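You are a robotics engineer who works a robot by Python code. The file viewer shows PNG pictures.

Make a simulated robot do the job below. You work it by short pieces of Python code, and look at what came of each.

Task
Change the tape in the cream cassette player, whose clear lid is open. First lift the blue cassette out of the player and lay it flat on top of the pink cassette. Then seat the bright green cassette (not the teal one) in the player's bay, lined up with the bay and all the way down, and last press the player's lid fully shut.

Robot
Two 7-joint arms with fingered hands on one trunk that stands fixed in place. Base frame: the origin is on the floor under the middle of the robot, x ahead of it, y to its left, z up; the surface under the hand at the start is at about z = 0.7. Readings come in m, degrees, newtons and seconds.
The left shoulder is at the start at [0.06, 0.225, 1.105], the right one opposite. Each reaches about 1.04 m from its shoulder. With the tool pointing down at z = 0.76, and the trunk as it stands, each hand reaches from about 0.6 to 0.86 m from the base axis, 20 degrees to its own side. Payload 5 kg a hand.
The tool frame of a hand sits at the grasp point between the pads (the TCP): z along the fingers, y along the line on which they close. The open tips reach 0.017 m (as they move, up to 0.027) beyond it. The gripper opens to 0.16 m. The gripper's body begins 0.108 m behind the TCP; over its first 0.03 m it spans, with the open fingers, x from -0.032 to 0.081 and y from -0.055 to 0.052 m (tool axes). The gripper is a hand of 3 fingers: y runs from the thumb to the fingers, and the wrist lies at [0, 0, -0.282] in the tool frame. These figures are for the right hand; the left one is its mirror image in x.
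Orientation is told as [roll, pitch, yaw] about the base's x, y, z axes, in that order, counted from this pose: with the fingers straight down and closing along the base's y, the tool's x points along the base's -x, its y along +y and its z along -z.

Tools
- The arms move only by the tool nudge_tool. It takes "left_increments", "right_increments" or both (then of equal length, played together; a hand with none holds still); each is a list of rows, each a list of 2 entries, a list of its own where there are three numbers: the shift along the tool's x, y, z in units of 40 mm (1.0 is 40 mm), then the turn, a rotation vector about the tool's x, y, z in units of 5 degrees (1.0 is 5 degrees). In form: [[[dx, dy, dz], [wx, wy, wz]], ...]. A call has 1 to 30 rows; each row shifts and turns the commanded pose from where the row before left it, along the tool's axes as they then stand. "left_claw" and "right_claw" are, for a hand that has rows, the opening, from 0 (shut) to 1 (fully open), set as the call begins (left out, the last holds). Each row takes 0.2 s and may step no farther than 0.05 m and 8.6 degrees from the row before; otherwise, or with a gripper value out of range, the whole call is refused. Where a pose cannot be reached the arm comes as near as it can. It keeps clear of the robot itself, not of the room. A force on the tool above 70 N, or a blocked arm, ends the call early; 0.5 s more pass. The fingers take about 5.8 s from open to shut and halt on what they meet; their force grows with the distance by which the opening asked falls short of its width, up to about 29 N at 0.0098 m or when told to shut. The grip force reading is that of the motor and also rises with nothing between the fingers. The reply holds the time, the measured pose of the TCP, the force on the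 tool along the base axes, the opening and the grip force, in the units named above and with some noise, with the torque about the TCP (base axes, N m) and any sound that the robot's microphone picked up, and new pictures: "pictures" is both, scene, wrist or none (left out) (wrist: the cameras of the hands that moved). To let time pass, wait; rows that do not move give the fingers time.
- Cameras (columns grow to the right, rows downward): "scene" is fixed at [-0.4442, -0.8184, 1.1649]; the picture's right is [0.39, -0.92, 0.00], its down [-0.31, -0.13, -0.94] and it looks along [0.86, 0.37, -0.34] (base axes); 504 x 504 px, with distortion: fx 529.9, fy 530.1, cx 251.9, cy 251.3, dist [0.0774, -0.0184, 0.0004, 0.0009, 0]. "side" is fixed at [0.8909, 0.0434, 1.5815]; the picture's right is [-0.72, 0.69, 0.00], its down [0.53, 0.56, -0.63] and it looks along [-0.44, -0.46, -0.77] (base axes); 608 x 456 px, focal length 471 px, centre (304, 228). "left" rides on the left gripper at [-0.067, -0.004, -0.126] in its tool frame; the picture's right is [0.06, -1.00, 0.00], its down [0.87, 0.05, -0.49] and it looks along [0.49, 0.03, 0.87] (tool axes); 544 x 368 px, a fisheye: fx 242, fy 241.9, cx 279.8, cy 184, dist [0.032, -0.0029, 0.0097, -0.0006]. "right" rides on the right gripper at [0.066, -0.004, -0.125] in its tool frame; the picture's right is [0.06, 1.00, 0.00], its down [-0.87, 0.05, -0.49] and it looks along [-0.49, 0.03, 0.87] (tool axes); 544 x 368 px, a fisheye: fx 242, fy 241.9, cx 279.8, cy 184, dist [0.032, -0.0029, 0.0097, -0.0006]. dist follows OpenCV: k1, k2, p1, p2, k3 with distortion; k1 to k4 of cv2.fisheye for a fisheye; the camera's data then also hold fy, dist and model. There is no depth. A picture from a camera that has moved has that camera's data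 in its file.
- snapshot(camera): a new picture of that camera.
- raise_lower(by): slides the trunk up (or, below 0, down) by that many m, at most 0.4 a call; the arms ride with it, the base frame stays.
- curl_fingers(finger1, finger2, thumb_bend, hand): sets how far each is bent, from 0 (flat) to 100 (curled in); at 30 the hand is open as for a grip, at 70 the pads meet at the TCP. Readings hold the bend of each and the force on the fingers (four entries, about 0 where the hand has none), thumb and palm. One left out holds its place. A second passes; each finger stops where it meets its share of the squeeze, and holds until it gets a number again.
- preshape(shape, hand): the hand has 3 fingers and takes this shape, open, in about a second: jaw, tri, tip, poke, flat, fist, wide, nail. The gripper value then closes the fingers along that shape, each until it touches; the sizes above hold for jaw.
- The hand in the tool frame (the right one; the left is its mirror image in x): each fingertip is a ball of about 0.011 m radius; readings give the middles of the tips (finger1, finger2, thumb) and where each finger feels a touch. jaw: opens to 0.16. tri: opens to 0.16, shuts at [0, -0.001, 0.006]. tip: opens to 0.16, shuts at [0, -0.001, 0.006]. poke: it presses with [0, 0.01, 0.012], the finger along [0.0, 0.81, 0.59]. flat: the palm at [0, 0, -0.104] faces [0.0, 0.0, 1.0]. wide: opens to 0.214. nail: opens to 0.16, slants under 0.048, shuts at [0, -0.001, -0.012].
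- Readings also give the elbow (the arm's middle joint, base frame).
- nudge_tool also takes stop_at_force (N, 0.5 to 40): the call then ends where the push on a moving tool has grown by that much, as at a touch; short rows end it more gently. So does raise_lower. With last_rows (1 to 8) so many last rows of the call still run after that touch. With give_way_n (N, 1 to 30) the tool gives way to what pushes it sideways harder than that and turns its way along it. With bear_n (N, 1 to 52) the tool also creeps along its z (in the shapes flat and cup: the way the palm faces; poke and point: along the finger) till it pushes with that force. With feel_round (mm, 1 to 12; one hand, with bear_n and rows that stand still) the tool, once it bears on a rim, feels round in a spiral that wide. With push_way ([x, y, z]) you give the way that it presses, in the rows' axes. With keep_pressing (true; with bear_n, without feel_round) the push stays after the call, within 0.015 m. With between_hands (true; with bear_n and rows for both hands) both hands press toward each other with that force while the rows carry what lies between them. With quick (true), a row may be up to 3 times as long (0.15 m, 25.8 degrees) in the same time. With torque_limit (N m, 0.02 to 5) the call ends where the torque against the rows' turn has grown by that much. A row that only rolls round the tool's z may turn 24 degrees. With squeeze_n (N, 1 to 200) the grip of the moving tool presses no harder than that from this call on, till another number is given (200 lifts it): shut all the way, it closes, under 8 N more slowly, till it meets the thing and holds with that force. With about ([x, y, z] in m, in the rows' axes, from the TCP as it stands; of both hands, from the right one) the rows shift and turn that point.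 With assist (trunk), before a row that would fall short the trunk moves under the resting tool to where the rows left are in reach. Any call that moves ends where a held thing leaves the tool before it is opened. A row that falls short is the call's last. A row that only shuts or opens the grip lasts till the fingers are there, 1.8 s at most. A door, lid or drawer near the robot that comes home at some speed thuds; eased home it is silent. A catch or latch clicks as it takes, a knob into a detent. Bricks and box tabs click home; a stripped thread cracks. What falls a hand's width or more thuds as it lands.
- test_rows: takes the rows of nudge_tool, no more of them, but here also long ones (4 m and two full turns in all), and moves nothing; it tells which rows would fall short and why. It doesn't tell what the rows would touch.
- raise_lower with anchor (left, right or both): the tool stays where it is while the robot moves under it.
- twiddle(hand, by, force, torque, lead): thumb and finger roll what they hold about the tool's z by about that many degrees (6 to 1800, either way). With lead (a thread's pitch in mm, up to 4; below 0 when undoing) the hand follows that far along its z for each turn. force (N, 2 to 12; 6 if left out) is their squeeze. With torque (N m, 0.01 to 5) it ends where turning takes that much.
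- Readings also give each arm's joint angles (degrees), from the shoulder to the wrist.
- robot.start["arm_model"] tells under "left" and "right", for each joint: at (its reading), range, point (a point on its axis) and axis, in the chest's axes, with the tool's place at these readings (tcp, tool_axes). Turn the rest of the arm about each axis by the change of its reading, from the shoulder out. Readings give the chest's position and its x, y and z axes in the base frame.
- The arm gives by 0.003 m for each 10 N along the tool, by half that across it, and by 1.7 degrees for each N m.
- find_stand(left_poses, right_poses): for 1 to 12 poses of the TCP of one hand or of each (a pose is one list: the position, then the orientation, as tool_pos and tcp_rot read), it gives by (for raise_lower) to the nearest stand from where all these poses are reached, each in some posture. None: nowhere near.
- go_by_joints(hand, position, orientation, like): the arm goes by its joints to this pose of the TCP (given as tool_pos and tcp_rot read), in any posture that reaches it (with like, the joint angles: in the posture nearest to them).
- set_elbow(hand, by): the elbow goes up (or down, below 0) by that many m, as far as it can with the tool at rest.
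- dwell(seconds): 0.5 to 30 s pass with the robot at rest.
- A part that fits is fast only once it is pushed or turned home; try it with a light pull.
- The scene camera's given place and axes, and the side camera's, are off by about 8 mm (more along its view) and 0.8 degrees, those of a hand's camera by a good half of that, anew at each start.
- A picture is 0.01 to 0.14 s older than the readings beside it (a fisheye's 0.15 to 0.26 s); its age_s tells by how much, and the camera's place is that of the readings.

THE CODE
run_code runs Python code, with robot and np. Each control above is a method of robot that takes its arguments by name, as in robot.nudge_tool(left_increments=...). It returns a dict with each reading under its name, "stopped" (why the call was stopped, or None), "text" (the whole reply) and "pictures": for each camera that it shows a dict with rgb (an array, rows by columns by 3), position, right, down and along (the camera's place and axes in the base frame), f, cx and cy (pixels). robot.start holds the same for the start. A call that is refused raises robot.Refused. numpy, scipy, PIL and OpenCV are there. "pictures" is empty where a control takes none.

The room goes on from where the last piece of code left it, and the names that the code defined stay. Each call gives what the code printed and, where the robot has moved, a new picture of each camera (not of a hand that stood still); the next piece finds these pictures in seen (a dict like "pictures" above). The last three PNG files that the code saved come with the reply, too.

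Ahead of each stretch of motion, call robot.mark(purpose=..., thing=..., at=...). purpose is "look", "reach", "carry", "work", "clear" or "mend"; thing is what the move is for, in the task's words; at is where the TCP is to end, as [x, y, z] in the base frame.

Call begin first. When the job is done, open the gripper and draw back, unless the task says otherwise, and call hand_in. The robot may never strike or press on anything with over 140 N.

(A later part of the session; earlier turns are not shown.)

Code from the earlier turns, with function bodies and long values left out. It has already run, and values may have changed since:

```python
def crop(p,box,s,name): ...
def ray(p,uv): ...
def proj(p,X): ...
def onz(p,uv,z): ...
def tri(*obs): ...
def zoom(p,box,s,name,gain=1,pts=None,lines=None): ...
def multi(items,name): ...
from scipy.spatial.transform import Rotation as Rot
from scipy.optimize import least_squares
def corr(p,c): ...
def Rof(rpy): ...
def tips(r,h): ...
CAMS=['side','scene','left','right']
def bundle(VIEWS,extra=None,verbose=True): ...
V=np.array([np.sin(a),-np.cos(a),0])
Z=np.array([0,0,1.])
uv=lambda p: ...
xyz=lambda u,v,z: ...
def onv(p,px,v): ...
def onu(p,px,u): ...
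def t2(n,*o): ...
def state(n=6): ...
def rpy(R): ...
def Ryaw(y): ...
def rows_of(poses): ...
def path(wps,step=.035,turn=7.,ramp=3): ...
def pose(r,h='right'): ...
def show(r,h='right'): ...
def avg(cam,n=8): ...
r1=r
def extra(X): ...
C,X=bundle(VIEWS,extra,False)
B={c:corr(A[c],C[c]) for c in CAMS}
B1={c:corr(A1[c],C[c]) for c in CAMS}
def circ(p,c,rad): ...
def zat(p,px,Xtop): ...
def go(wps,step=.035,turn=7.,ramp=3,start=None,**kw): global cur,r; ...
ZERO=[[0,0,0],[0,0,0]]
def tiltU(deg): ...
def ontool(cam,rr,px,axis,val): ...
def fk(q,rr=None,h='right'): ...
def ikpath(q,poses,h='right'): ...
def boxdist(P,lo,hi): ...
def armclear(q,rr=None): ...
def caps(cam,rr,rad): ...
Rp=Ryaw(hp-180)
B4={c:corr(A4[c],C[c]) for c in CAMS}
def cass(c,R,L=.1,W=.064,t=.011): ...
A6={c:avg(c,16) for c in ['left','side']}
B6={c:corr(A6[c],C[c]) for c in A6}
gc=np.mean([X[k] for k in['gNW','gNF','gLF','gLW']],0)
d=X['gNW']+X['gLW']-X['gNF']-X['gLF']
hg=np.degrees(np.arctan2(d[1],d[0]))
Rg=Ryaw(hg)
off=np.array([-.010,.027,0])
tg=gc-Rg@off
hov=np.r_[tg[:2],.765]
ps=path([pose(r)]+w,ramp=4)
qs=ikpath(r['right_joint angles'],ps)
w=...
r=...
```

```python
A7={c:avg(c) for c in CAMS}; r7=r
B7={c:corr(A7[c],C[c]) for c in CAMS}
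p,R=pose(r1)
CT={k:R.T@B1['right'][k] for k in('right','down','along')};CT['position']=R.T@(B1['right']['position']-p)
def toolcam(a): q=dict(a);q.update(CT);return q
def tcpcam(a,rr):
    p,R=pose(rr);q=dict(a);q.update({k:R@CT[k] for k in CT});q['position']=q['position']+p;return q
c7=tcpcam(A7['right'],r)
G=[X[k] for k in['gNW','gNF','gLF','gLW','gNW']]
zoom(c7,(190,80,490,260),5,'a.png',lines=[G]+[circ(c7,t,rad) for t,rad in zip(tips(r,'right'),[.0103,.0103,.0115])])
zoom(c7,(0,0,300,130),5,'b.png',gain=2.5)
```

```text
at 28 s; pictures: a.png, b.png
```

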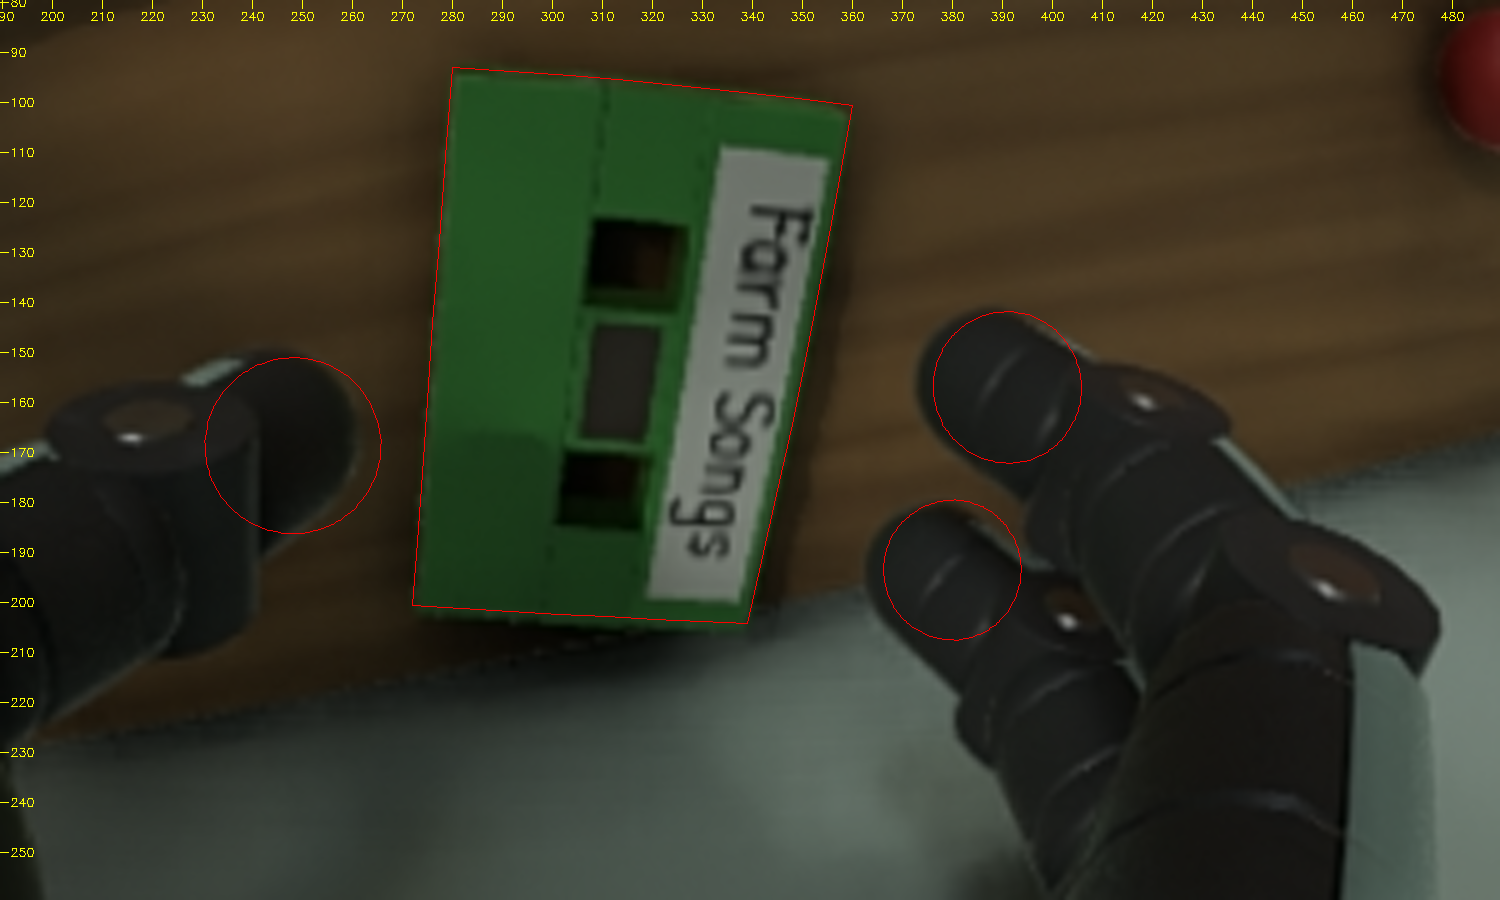

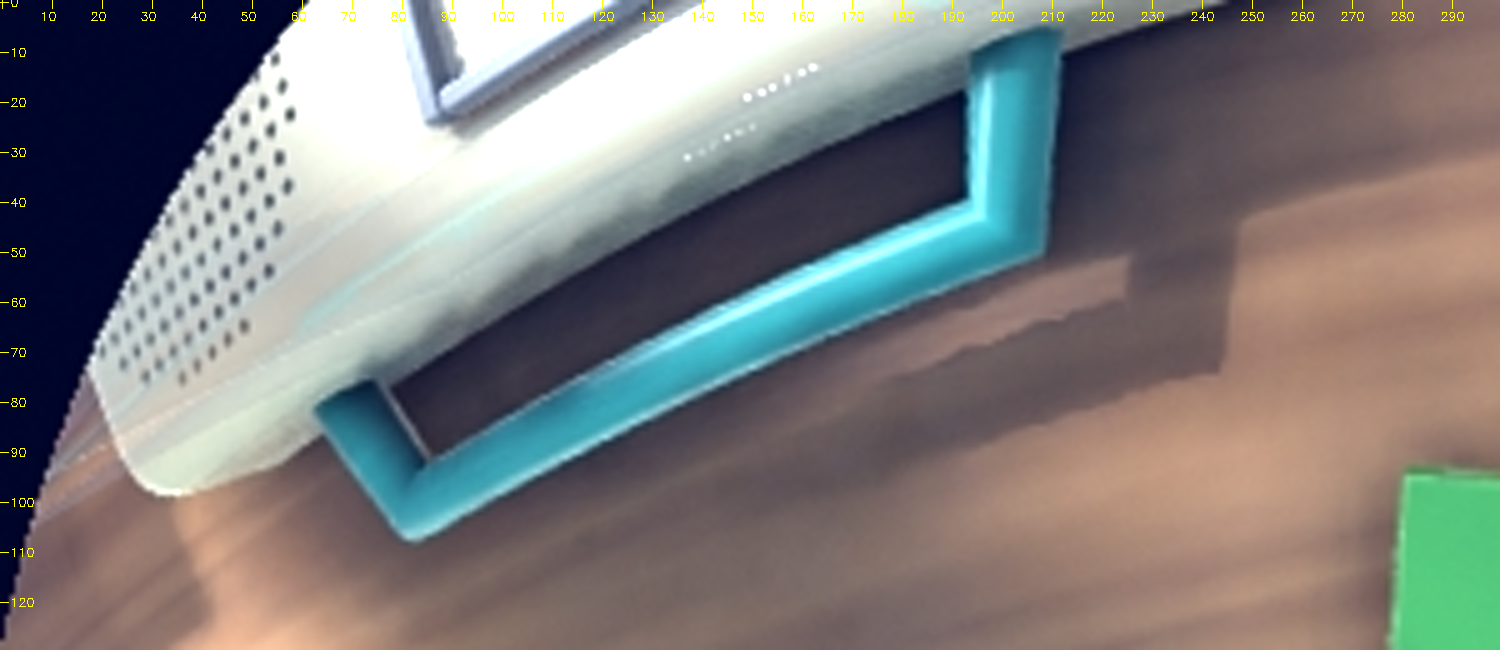

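```python
off=np.array([-.010,.0255,0]);tg=gc-Rg@off
go([(np.r_[tg[:2],.7225],Rg)],step=.016,ramp=2)
show(r)
go([(np.r_[tg[:2],.7135],Rg)],step=.0015,ramp=1,stop_at_force=3)
show(r)
```

```text
rows 4 err uvz [ 0.0006  0.0009 -0.0004]
t 29.2 stopped None
uvz [0.3161 0.7685 0.7221]
  right_tool_pos [0.7669, -0.3199, 0.7221]
  right_tcp_rot [-0.1, 0.1, -63.2]
  right_contact_force [0.4, 0.3, -0.5]
  right_torque [0.0, 0.05, -0.03]
  right_gripper_width 0.0864
  right_grasp_force 0.1
  right_shape fingers
  right_bend [37.0, 37.0, 64.0]
  right_finger forces [0.0, 0.1, 0.1, 0.0, 0.0, 0.0]
  right_fingertips [[0.0152, 0.0765, 0.0056], [-0.0146, 0.0766, 0.0067], [0.0001, -0.0244, 0.0053]]
  right_joint angles [1.5, 58.2, -8.2, 54.7, -36.7, 77.6, -48.6]
  right_elbow [0.4219, -0.2998, 1.1162]
  right joints allow a turn about the tool's z of [270.0, -130.0]
  chest position [0.0072, -0.0097, 0.9579]
  tips uvz [array([0.3935, 0.7779, 0.7164]), array([0.3843, 0.8063, 0.7152]), array([0.2929, 0.7608, 0.7168])]
rows 6 err uvz [ 0.0005 -0.0004  0.0048]
t 30.3 stopped stopped in row 3 (right hand): the force on the tool changed by as much as was asked; the commanded pose now lies on the row's line, as far along as the tool got
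uvz [0.3159 0.7672 0.7183]
  right_tool_pos [0.7659, -0.3191, 0.7183]
  right_tcp_rot [-0.1, 0.0, -63.2]
  right_contact_force [0.4, -0.1, -0.2]
  right_torque [0.03, 0.04, -0.02]
  right_gripper_width 0.0855
  right_grasp_force 0.0
  right_shape fingers
  right_bend [37.0, 37.0, 64.0]
  right_finger forces [0.0, 0.0, 0.0, 0.0, 0.1, 0.1]
  right_fingertips [[0.0152, 0.0765, 0.0056], [-0.0146, 0.0766, 0.0067], [0.0001, -0.0231, 0.0054]]
  right_joint angles [1.5, 58.3, -8.2, 54.9, -36.6, 77.3, -48.5]
  right_elbow [0.4219, -0.2998, 1.1162]
  right joints allow a turn about the tool's z of [270.0, -130.0]
  chest position [0.0072, -0.0097, 0.9579]
  tips uvz [array([0.3933, 0.7767, 0.7126]), array([0.3841, 0.805 , 0.7115]), array([0.294 , 0.7599, 0.7129])]
at 30 s; pictures: scene, right, side
```

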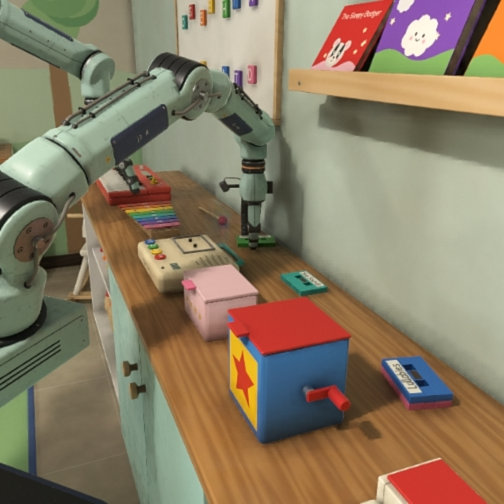

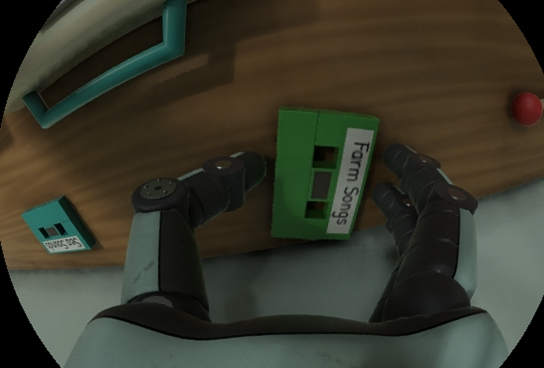

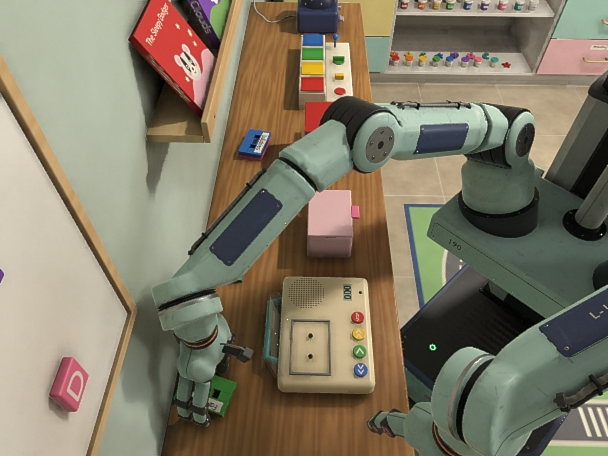

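```python
A8={c:avg(c) for c in CAMS}; r8=r
from scipy.ndimage import map_coordinates, gaussian_filter
def edgefit(cam,segs,x0,chan,rng=5,iters=4,free=range(6),prior=None,pre=None):
    # segs: list of (a,b,sign) in the object's frame; x0: position + rotvec(deg)
    x=np.array(x0,float);free=list(free)
    def W(x,P): return np.array(P)@Rot.from_rotvec(np.radians(x[3:6])).as_matrix().T+x[:3]
    for it in range(iters):
        data=[]
        for a,b,ch in segs:
            im=chan[ch];a=np.array(a,float);b=np.array(b,float)
            for t in np.linspace(.06,.94,max(4,int(np.linalg.norm(b-a)/.003))):
                P=a+t*(b-a);u=proj(cam,W(x,[P,P+(b-a)*.01]));d=u[1]-u[0];n=np.array([-d[1],d[0]])/np.linalg.norm(d)
                rr=rng if it<1 else min(rng,2);s=np.arange(-rr,rr+.01,.1);q=u[0]+s[:,None]*n
                v=map_coordinates(im,[q[:,1],q[:,0]],order=3,prefilter=False);g=np.abs(np.gradient(v));k=g.argmax()
                if 0<k<len(s)-1: data.append((P,n,q[k]))
        Ps=np.array([d[0] for d in data]);N=np.array([d[1] for d in data]);Q=np.array([d[2] for d in data])
        def f(y):
            xx=x.copy();xx[free]=y
            return ((proj(cam,W(xx,Ps))-Q)*N).sum(1)
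        s=least_squares(f,x[free],loss='cauchy',f_scale=.4,x_scale=np.array([.001]*3+[1]*3)[free]);x[free]=s.x
    return x,np.median(np.abs(s.fun)),[W(x,[a,b]) for a,b,_ in segs]
def greenfit(a,x0,free=range(6),Lc=.1,Wc=.064):
    f=a['f32'];ch={'g':f[...,1]-.7*f[...,0],'l':f.mean(2)}
    l,w=Lc/2,Wc/2
    segs=[([l,w,0],[-l,w,0],'g'),([l,-w,0],[-l,-w,0],'g'),([-l,w,0],[-l,-w,0],'g'),([l,w,0],[l,-w,0],'g')]
    return edgefit(toolcam(a),segs,x0,ch,free=free)
for a,rr in[(A7['right'],r7),(A8['right'],r8)]:
    p,R=pose(rr);x0=np.r_[R.T@(gc-p),0,0,0]
    for fr in (range(6),[0,1,2,5]):
        x,e,L=greenfit(a,x0,fr);print(x0,x,e,uv(p+R@x[:3]))
c=toolcam(A8['right']);c['f32']=c['f32']*1.8
zoom(c,(190,90,490,270),5,'a.png',lines=L+[circ(c,np.array(t)+1e-9,rad) for t,rad in zip(r['right_fingertips'],[.0103,.0103,.0115])])
zoom(A8['scene'],(225,195,290,255),14,'b.png')
```

```text
[-0.0083  0.0255  0.0542  0.      0.      0.    ] [-0.0083  0.0256  0.0525  1.1006 -1.0635  0.3107] 0.10338207168991673 [0.3367 0.7848 0.7126]
[-0.0083  0.0255  0.0542  0.      0.      0.    ] [-0.0086  0.0255  0.0525  0.      0.      0.0997] 0.20145555918682964 [0.3365 0.7851 0.7126]
[-0.0103  0.0253  0.0074  0.      0.      0.    ] [-0.0095  0.0253  0.0071  1.0435 -1.6666  0.0694] 0.19283880359381392 [0.337  0.7841 0.7112]
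[-0.0103  0.0253  0.0074  0.      0.      0.    ] [-0.0115  0.0254  0.0078  0.      0.     -0.3381] 0.10469332164434435 [0.3364 0.786  0.7104]
at 30 s; pictures: a.png, b.png
```

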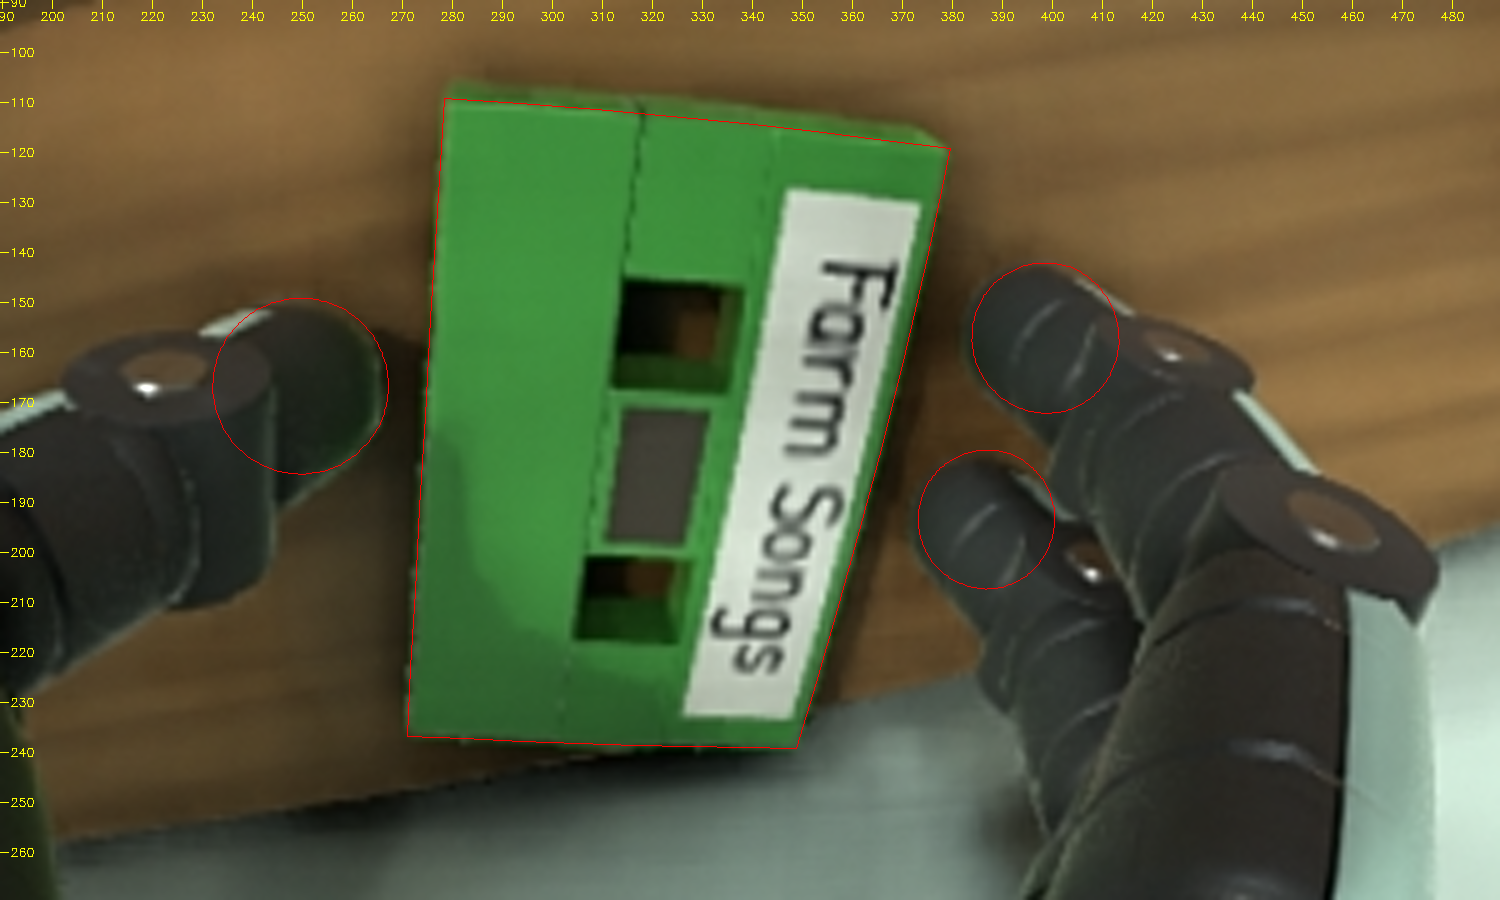

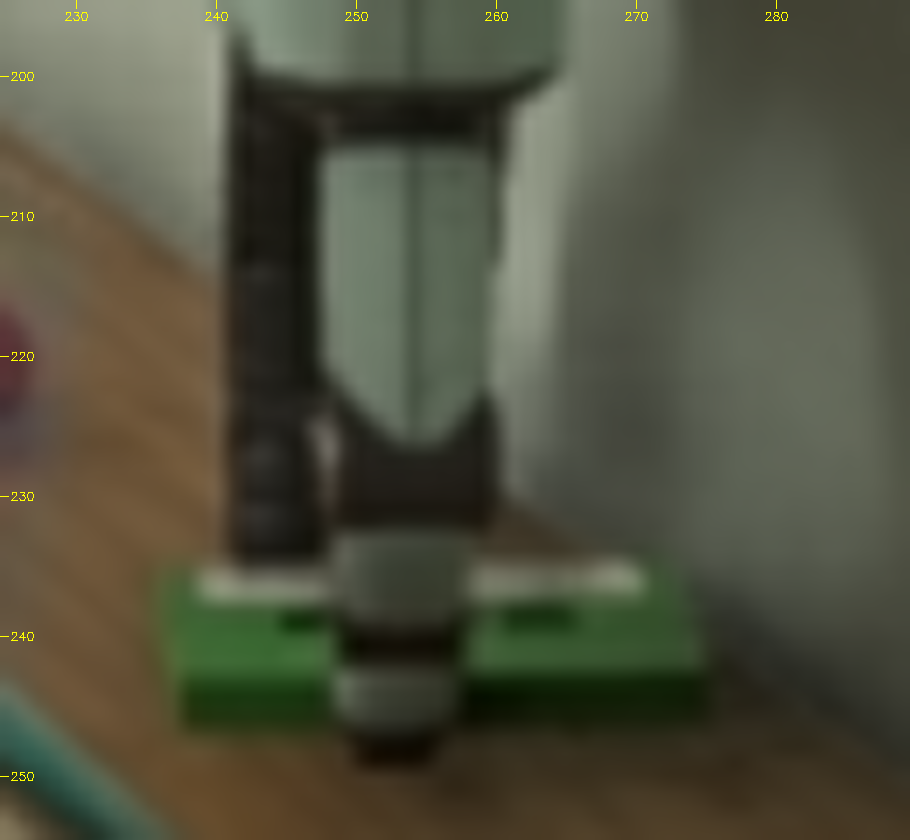

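```python
r=robot.nudge_tool(right_increments=[[[0,0,.0003/.04],[.75/5,0,.15/5]]]*2,about=[0,-.018,.006])
show(r)
r=robot.curl_fingers(finger1=46,finger2=46,thumb_bend=72,hand='right'); show(r)
```

```text
t 31.1 stopped None
uvz [0.3157 0.7678 0.7194]
  right_tool_pos [0.7662, -0.3197, 0.7194]
  right_tcp_rot [-1.2, 0.1, -63.0]
  right_contact_force [0.1, -0.4, 0.7]
  right_torque [-0.01, -0.05, -0.07]
  right_gripper_width 0.0864
  right_grasp_force 0.0
  right_shape fingers
  right_bend [37.0, 37.0, 64.0]
  right_finger forces [0.1, 0.6, 0.1, 0.0, 0.1, 0.0]
  right_fingertips [[0.0152, 0.0765, 0.0056], [-0.0146, 0.0766, 0.0067], [0.0, -0.0233, 0.0055]]
  right_touch [None, [-0.0162, 0.0828, 0.0174], None]
  right_joint angles [1.2, 59.4, -8.8, 52.7, -37.5, 80.0, -49.5]
  right_elbow [0.4225, -0.2972, 1.1119]
  right joints allow a turn about the tool's z of [270.0, -130.0]
  chest position [0.0071, -0.0097, 0.9579]
  tips uvz [array([0.3931, 0.777 , 0.7122]), array([0.3839, 0.8053, 0.7111]), array([0.2935, 0.7606, 0.7144])]
t 32.4 stopped None
uvz [0.3158 0.7668 0.7203]
  right_tool_pos [0.7655, -0.3189, 0.7203]
  right_tcp_rot [-1.0, 0.2, -63.1]
  right_contact_force [-0.5, -0.2, 2.8]
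  right_mean force [-0.11, 0.25, 2.52]
  right_torque [0.07, -0.12, 0.0]
  right_gripper_width 0.0668
  right_grasp_force 9.6
  right_shape fingers
  right_bend [40.0, 40.0, 70.0]
  right_finger forces [8.0, 2.6, 0.1, 0.0, 8.7, 0.0]
  right_fingertips [[0.015, 0.0704, 0.008], [-0.0149, 0.0707, 0.0073], [-0.0001, -0.0104, 0.0036]]
  right_touch [[0.0147, 0.064, 0.0095], [-0.0147, 0.0622, 0.0084], [-0.0005, -0.0018, 0.0078]]
  right_joint angles [1.2, 59.2, -8.6, 53.0, -37.3, 79.7, -49.5]
  right_elbow [0.4253, -0.2943, 1.1125]
  chest position [0.007, -0.0097, 0.9579]
  tips uvz [array([0.3872, 0.7743, 0.7111]), array([0.3782, 0.8028, 0.7117]), array([0.3058, 0.7636, 0.7169])]
at 32 s; pictures: scene, right, side
```

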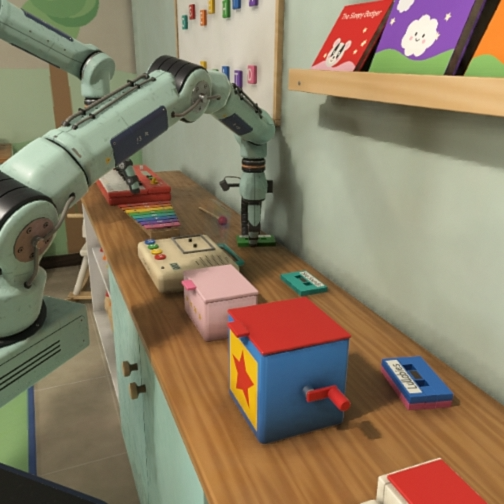

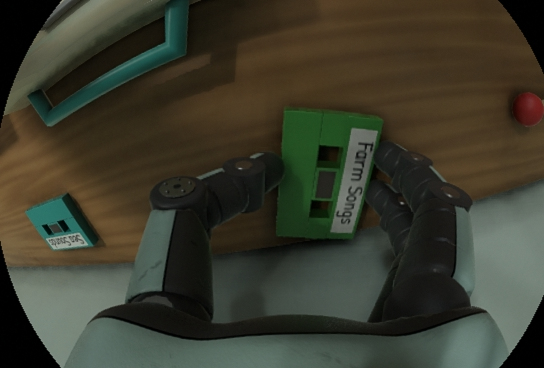

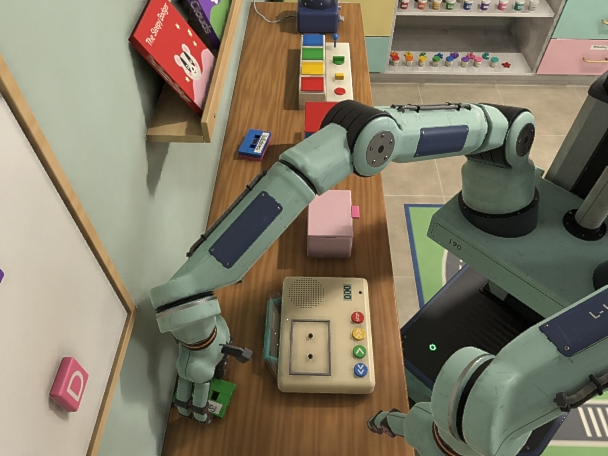

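```python
robot.mark(purpose='mend',thing='bright green cassette',at=[float(tg[0]+.004),float(tg[1]+.002),.717])
r=robot.curl_fingers(thumb_bend=64,hand='right'); show(r)
p,R=pose(r)
t=p+Rg[:,1]*.004;t[2]=.7165
go([(t,Rg)],step=.003,turn=.7,ramp=1)
show(r)
```

```text
t 33.3 stopped None
uvz [0.3156 0.7664 0.7201]
  right_tool_pos [0.7651, -0.3188, 0.7201]
  right_tcp_rot [-1.0, 0.1, -63.1]
  right_contact_force [0.2, -0.2, 2.1]
  right_mean force [0.18, 0.07, 2.83]
  right_torque [0.08, -0.16, -0.01]
  right_gripper_width 0.0772
  right_grasp_force 1.2
  right_shape fingers
  right_bend [40.0, 40.0, 64.0]
  right_finger forces [2.0, 0.6, 0.0, 0.0, 0.1, 0.0]
  right_fingertips [[0.0148, 0.0705, 0.007], [-0.0149, 0.0707, 0.0073], [0.0, -0.0211, 0.0019]]
  right_touch [[0.0139, 0.0751, 0.0183], [-0.0178, 0.076, 0.0187], None]
  right_joint angles [1.2, 59.2, -8.7, 52.9, -37.3, 79.6, -49.4]
  right_elbow [0.4252, -0.2985, 1.1139]
  chest position [0.0071, -0.0097, 0.9579]
  tips uvz [array([0.3871, 0.7742, 0.7119]), array([0.378 , 0.8025, 0.7115]), array([0.2955, 0.7599, 0.7186])]
rows 2 err uvz [0.0001 0.0026 0.0013]
t 34.7 stopped stopped in row 2 (right hand): the held thing left the tool; the commanded pose is now the measured one
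uvz [0.3195 0.7703 0.7178]
  right_tool_pos [0.7706, -0.3187, 0.7178]
  right_tcp_rot [0.6, 0.2, -62.6]
  right_contact_force [0.4, -0.6, 1.2]
  right_torque [0.07, -0.07, -0.05]
  right_gripper_width 0.0764
  right_grasp_force 0.8
  right_shape fingers
  right_bend [41.0, 40.0, 64.0]
  right_finger forces [1.4, 0.0, 0.0, 0.0, 0.0, 0.0]
  right_fingertips [[0.0154, 0.0676, 0.007], [-0.0149, 0.0703, 0.0063], [-0.0005, -0.0215, 0.0044]]
  right_touch [[0.0126, 0.0731, 0.0192], None, None]
  right_joint angles [1.8, 58.7, -7.9, 54.0, -36.4, 77.1, -49.1]
  right_elbow [0.4227, -0.3014, 1.1133]
  right joints allow a turn about the tool's z of [270.0, -130.0]
  chest position [0.0071, -0.0097, 0.9577]
  tips uvz [array([0.3887, 0.776 , 0.7116]), array([0.3821, 0.8057, 0.7122]), array([0.2989, 0.7642, 0.7132])]
at 35 s; pictures: scene, right, side
```

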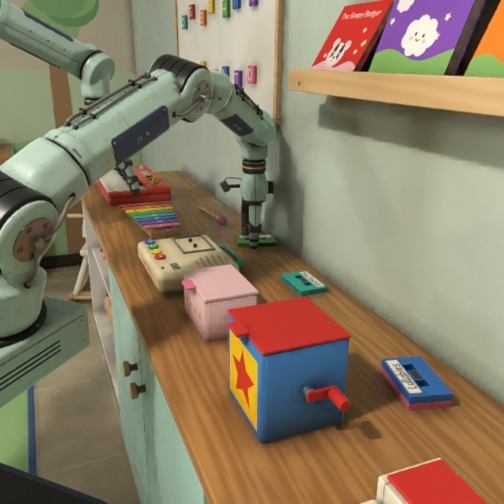

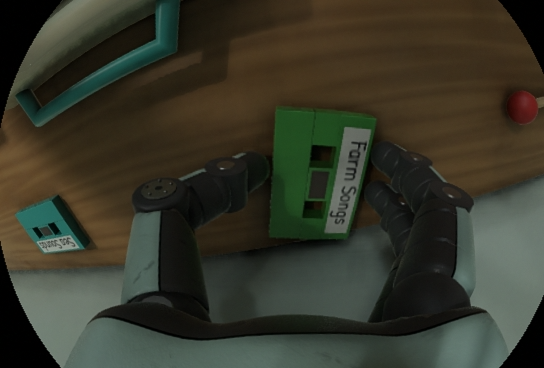

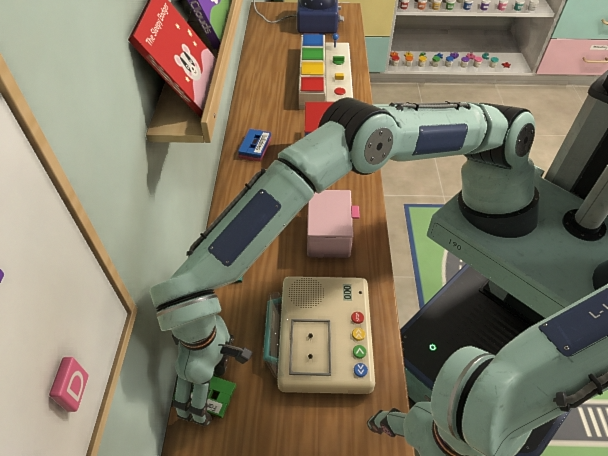

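```python
r=robot.nudge_tool(right_increments=[[[.001/.04,0,.0016/.04],[-.3/5,0,0]]],squeeze_n=8)
show(r)
r=robot.curl_fingers(finger1=46,finger2=46,thumb_bend=70,hand='right'); show(r)
```

```text
t 35.5 stopped None
uvz [0.3204 0.7691 0.717 ]
  right_tool_pos [0.7704, -0.3173, 0.717]
  right_tcp_rot [0.8, 0.3, -62.7]
  right_contact_force [-0.1, -0.3, 3.0]
  right_torque [0.05, -0.14, -0.02]
  right_gripper_width 0.0765
  right_grasp_force 1.4
  right_shape fingers
  right_bend [41.0, 40.0, 64.0]
  right_finger forces [1.4, 0.3, 0.1, 0.0, 1.1, 0.0]
  right_fingertips [[0.0155, 0.0686, 0.007], [-0.0149, 0.0703, 0.0063], [0.0002, -0.0211, 0.0036]]
  right_touch [[0.0134, 0.0736, 0.0191], [-0.0212, 0.0758, 0.0185], [-0.0032, -0.0228, 0.0173]]
  right_joint angles [1.8, 58.5, -7.8, 54.7, -36.2, 76.4, -48.6]
  right_elbow [0.4201, -0.3007, 1.115]
  right joints allow a turn about the tool's z of [270.0, -130.0]
  chest position [0.007, -0.0097, 0.9579]
  tips uvz [array([0.3906, 0.7752, 0.711 ]), array([0.3829, 0.8047, 0.7116]), array([0.3004, 0.7625, 0.7131])]
t 36.6 stopped None
uvz [0.3197 0.7684 0.7196]
  right_tool_pos [0.7694, -0.3173, 0.7196]
  right_tcp_rot [0.4, 0.1, -62.7]
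  right_contact_force [1.1, 0.2, 6.3]
  right_mean force [-0.18, -0.71, 4.88]
  right_torque [-0.02, 0.07, 0.01]
  right_gripper_width 0.0702
  right_grasp_force 4.6
  right_shape fingers
  right_bend [43.0, 43.0, 66.0]
  right_finger forces [1.1, 1.2, 0.0, 0.0, 6.4, 0.1]
  right_fingertips [[0.015, 0.0642, 0.0083], [-0.0149, 0.0641, 0.0081], [0.0, -0.0206, 0.0054]]
  right_touch [[0.0139, 0.0612, 0.0143], [-0.0155, 0.0551, 0.0078], [-0.0016, -0.0192, 0.0146]]
  right_joint angles [1.6, 58.6, -7.9, 54.2, -36.4, 77.1, -48.9]
  right_elbow [0.4222, -0.3005, 1.1152]
  chest position [0.007, -0.0096, 0.9579]
  tips uvz [array([0.3855, 0.7736, 0.7118]), array([0.3763, 0.8021, 0.7119]), array([0.3001, 0.7622, 0.7141])]
at 37 s; pictures: scene, right, side
```

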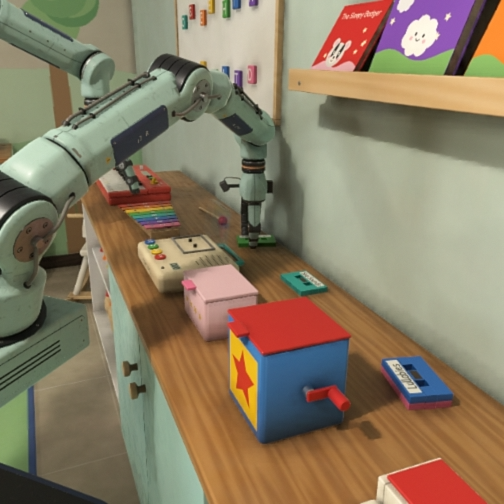

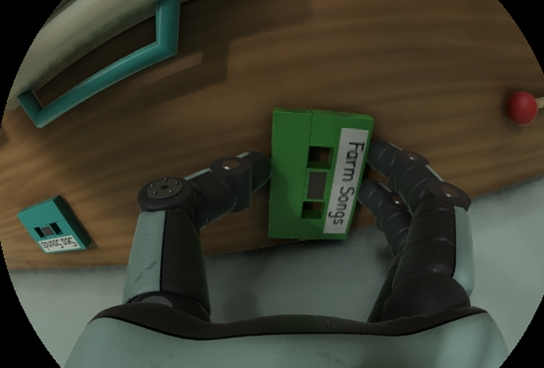

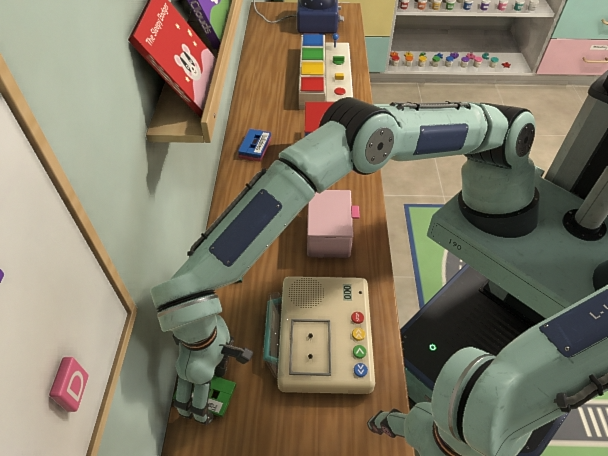

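```python
r=robot.nudge_tool(right_increments=[[[0,0,-.0006/.04],[0,0,0]],ZERO],squeeze_n=13)
show(r)
```

```text
t 37.4 stopped None
uvz [0.32   0.7685 0.7197]
  right_tool_pos [0.7697, -0.3171, 0.7197]
  right_tcp_rot [0.4, 0.1, -62.7]
  right_contact_force [2.4, 0.0, 5.4]
  right_torque [-0.08, 0.07, 0.04]
  right_gripper_width 0.0688
  right_grasp_force 8.4
  right_shape fingers
  right_bend [44.0, 44.0, 66.0]
  right_finger forces [1.6, 3.8, 0.0, 0.1, 9.9, 0.0]
  right_fingertips [[0.0145, 0.0612, 0.0065], [-0.0149, 0.0622, 0.0065], [0.0, -0.0206, 0.0054]]
  right_touch [[0.0158, 0.0534, 0.0078], [-0.0154, 0.0539, 0.0073], [-0.0005, -0.0166, 0.0134]]
  right_joint angles [1.6, 58.7, -8.0, 54.0, -36.5, 77.3, -49.0]
  right_elbow [0.4221, -0.2975, 1.1156]
  right joints allow a turn about the tool's z of [270.0, -130.0]
  chest position [0.007, -0.0096, 0.9579]
  tips uvz [array([0.3828, 0.7733, 0.7137]), array([0.3748, 0.8016, 0.7136]), array([0.3005, 0.7622, 0.7142])]
at 37 s; pictures: scene, side
```

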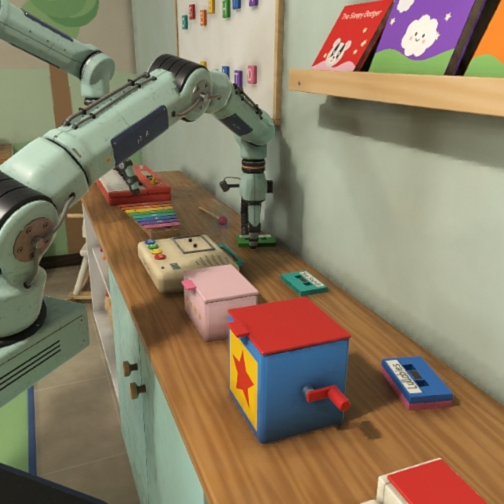

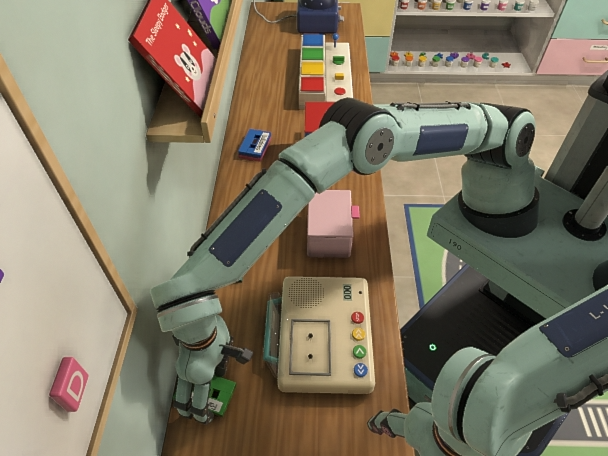

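```python
bay=np.mean([X[k] for k in['y1','y2','y3','y4']],0)
robot.mark(purpose='carry',thing='bright green cassette',at=list(map(float,xyz(.272,.567,.766))))
p,R=pose(r)
go([(p+.006*Z,R),(p+.022*Z-.003*V,R)],step=.006,ramp=3)
show(r)
A9={'right':avg('right')};r9=r
x,e,L=greenfit(A9['right'],[-.01,.023,.0078,0,0,0]);print(x,e)
c=toolcam(A9['right']);c['f32']=c['f32']*1.8
zoom(c,(190,90,490,270),5,'a.png',lines=L)
```

```text
rows 6 err uvz [-0.0014 -0.0003 -0.0029]
t 39.0 stopped None
uvz [0.3186 0.7652 0.7388]
  right_tool_pos [0.7664, -0.3158, 0.7388]
  right_tcp_rot [0.4, 0.2, -62.7]
  right_contact_force [-0.2, 0.6, -0.4]
  right_torque [-0.02, 0.0, -0.02]
  right_gripper_width 0.0695
  right_grasp_force 4.5
  right_shape fingers
  right_bend [45.0, 46.0, 66.0]
  right_finger forces [0.4, 4.1, 0.0, 0.0, 4.1, 0.1]
  right_fingertips [[0.0147, 0.0601, 0.0071], [-0.0144, 0.059, 0.0063], [0.0002, -0.0233, 0.0067]]
  right_touch [[0.0145, 0.0494, 0.0084], [-0.0154, 0.0502, 0.0069], [-0.0006, -0.0139, 0.0091]]
  right_joint angles [0.8, 56.8, -8.1, 54.9, -36.8, 78.7, -49.3]
  right_elbow [0.4166, -0.2991, 1.1289]
  right joints allow a turn about the tool's z of [270.0, -130.0]
  chest position [0.0072, -0.0098, 0.9579]
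  tips uvz [array([0.3804, 0.7695, 0.7322]), array([0.3705, 0.7969, 0.7329]), array([0.2965, 0.7579, 0.7319])]
[-0.0111  0.0233  0.0101 -3.104  -5.0921 -0.4645] 0.32726850949903336
at 39 s; pictures: scene, right, side, a.png
```

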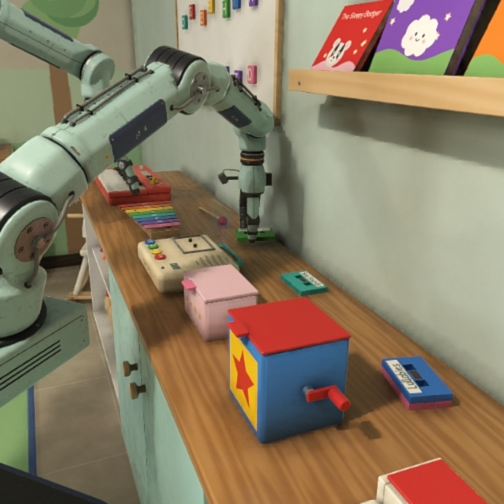

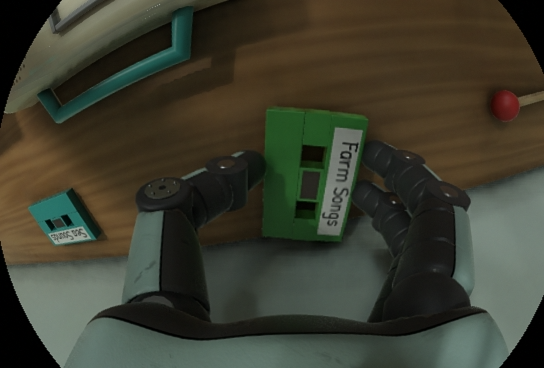

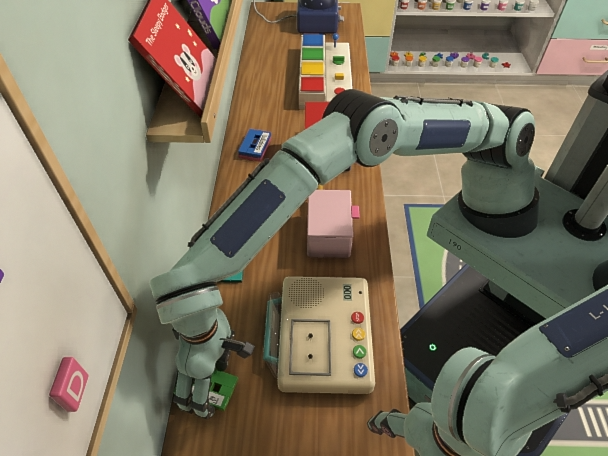

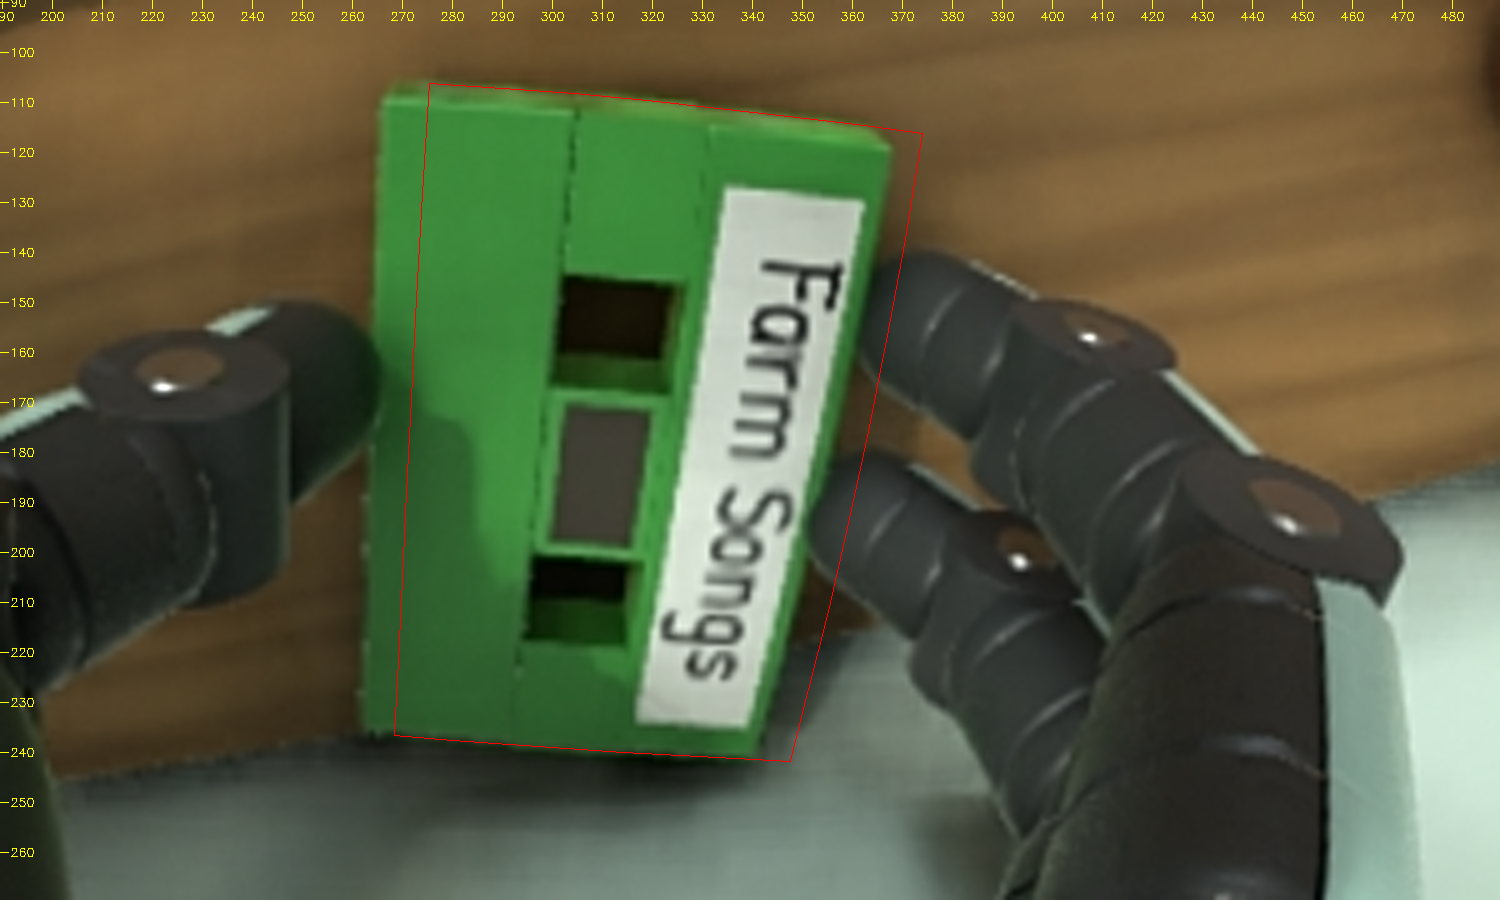

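```python
r=robot.curl_fingers(thumb_bend=71,hand='right'); show(r)
def greenfit(a,x0,free=range(6),rng=5):
    f=a['f32'];ch={'g':f[...,1]-.7*f[...,0],'l':f.mean(2)}
    l,w=.05,.032
    segs=[([l,w,0],[-l,w,0],'g'),([l,-w,0],[-l,-w,0],'g'),([-l,w,0],[-l,-w,0],'g'),([l,w,.0115],[l,-w,.0115],'g')]
    return edgefit(toolcam(a),segs,x0,ch,free=free,rng=rng)
print(greenfit(A8['right'],[-.011,.0253,.0078,0,0,0])[:2])
print(greenfit(A9['right'],[-.011,.018,.0078,0,0,0])[:2])
A10={'right':avg('right')};r10=r
y0=(r['right_touch'][1][1]+r['right_touch'][2][1])/2
x,e,L=greenfit(A10['right'],[-.011,y0,.0078,0,0,0]);print(x,e)
c=toolcam(A10['right']);c['f32']=c['f32']*1.8
zoom(c,(190,90,490,270),5,'a.png',lines=L)
```

```text
t 39.9 stopped None
uvz [0.3188 0.7652 0.7385]
  right_tool_pos [0.7665, -0.3157, 0.7385]
  right_tcp_rot [0.4, 0.2, -62.7]
  right_contact_force [-0.2, 1.0, 0.5]
  right_mean force [-0.23, 0.02, -0.51]
  right_torque [-0.02, -0.02, 0.0]
  right_gripper_width 0.0682
  right_grasp_force 5.8
  right_shape fingers
  right_bend [45.0, 45.0, 67.0]
  right_finger forces [2.7, 3.5, 0.0, 0.0, 5.9, 0.0]
  right_fingertips [[0.0157, 0.0613, 0.0067], [-0.015, 0.0609, 0.0075], [-0.0004, -0.0203, 0.0072]]
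  right_touch [[0.0149, 0.0522, 0.0081], [-0.0147, 0.0523, 0.0071], [-0.0004, -0.0118, 0.0102]]
  right_joint angles [0.8, 56.8, -8.1, 54.9, -36.8, 78.7, -49.3]
  right_elbow [0.4183, -0.299, 1.1295]
  chest position [0.0073, -0.0098, 0.9579]
  tips uvz [array([0.382 , 0.7689, 0.7323]), array([0.3723, 0.798 , 0.7314]), array([0.2994, 0.7594, 0.7312])]
(array([-0.0117,  0.0254,  0.0081, -0.2026, -0.2264, -0.2967]), np.float64(0.1079271108556562))
(array([-0.0124,  0.0178,  0.0088, -3.3463, -1.3852, -0.5282]), np.float64(0.11093778682002409))
[-0.0124  0.0201  0.0099 -3.5932  0.6374 -0.8336] 0.18139968659990746
at 40 s; pictures: scene, side, a.png
```

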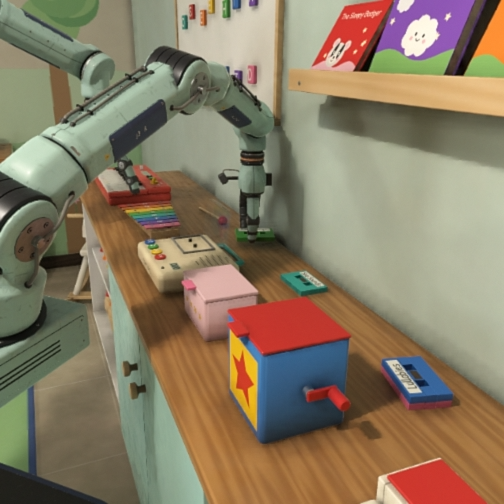

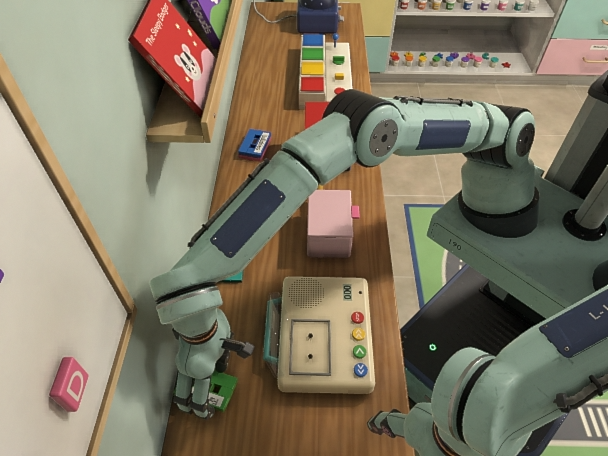

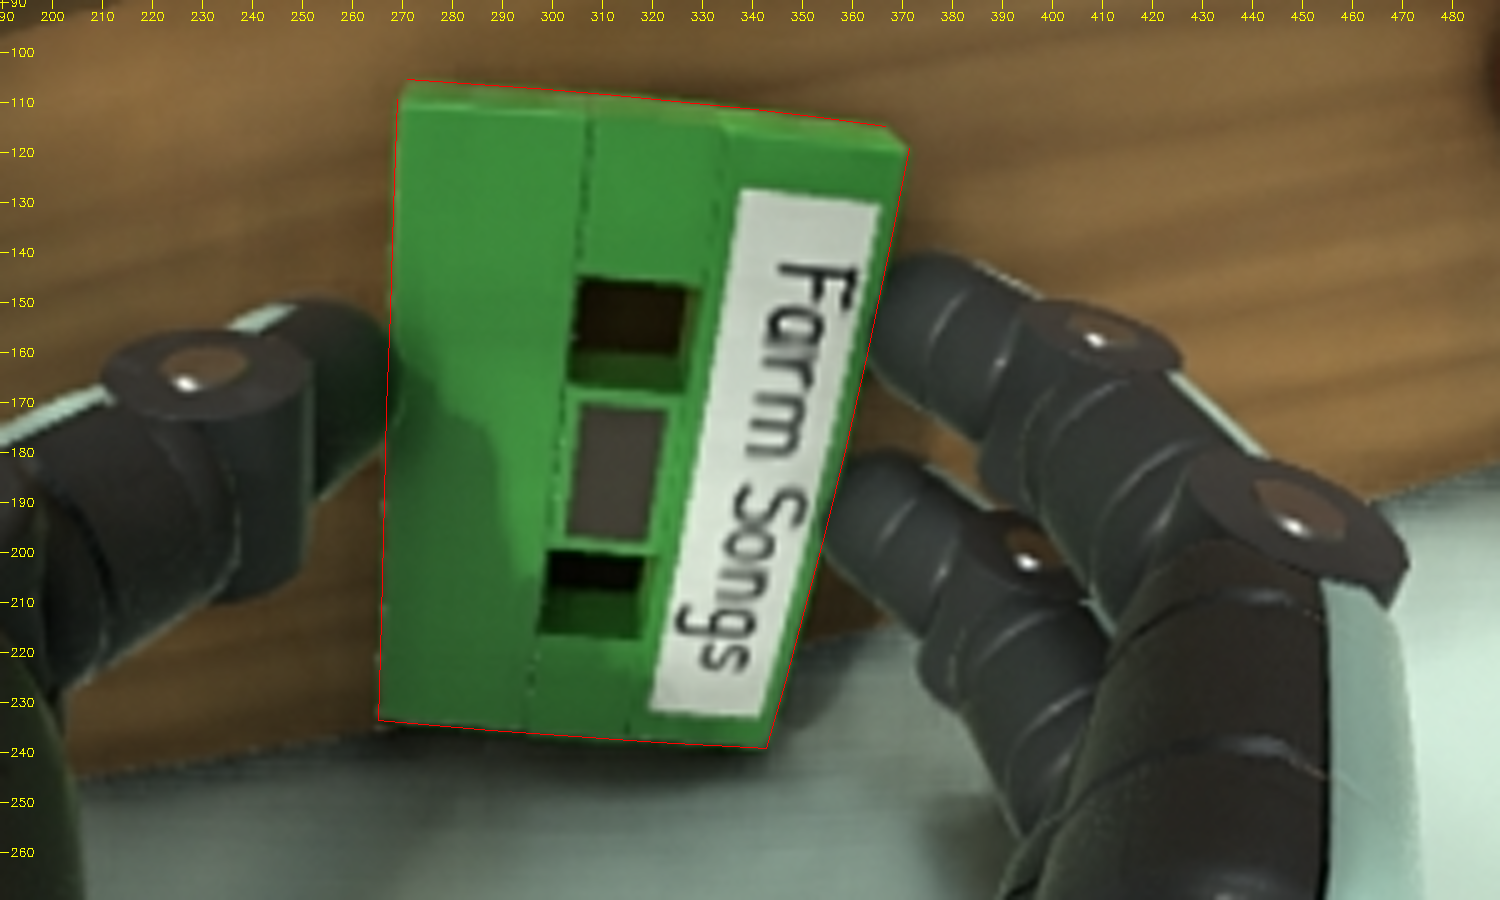

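```python
r=robot.dwell(seconds=2); show(r)
A11={'right':avg('right')};r11=r
x,e,L=greenfit(A11['right'],x);print(x,e)
```

```text
t 41.9 stopped None
uvz [0.3187 0.7652 0.7385]
  right_tool_pos [0.7664, -0.3157, 0.7385]
  right_tcp_rot [0.4, 0.2, -62.7]
  right_contact_force [-0.3, -0.2, -0.1]
  right_mean force [0.15, -0.18, -0.42]
  right_torque [-0.03, 0.03, 0.03]
  right_gripper_width 0.0682
  right_grasp_force 6.5
  right_shape fingers
  right_bend [45.0, 45.0, 67.0]
  right_finger forces [2.8, 3.6, 0.0, 0.1, 6.1, 0.0]
  right_fingertips [[0.0149, 0.0603, 0.0078], [-0.015, 0.0609, 0.0075], [-0.0004, -0.0203, 0.0072]]
  right_touch [[0.0147, 0.0523, 0.0083], [-0.0146, 0.0519, 0.0068], [-0.0001, -0.012, 0.0093]]
  right_joint angles [0.8, 56.8, -8.1, 54.9, -36.8, 78.7, -49.3]
  right_elbow [0.4183, -0.299, 1.1295]
  chest position [0.0072, -0.0098, 0.9579]
  tips uvz [array([0.3807, 0.7693, 0.7312]), array([0.3722, 0.798 , 0.7314]), array([0.2993, 0.7594, 0.7312])]
[-0.0124  0.0196  0.0099 -4.2712  0.5009 -0.7183] 0.17736506118787213
at 42 s; pictures: scene, side
```

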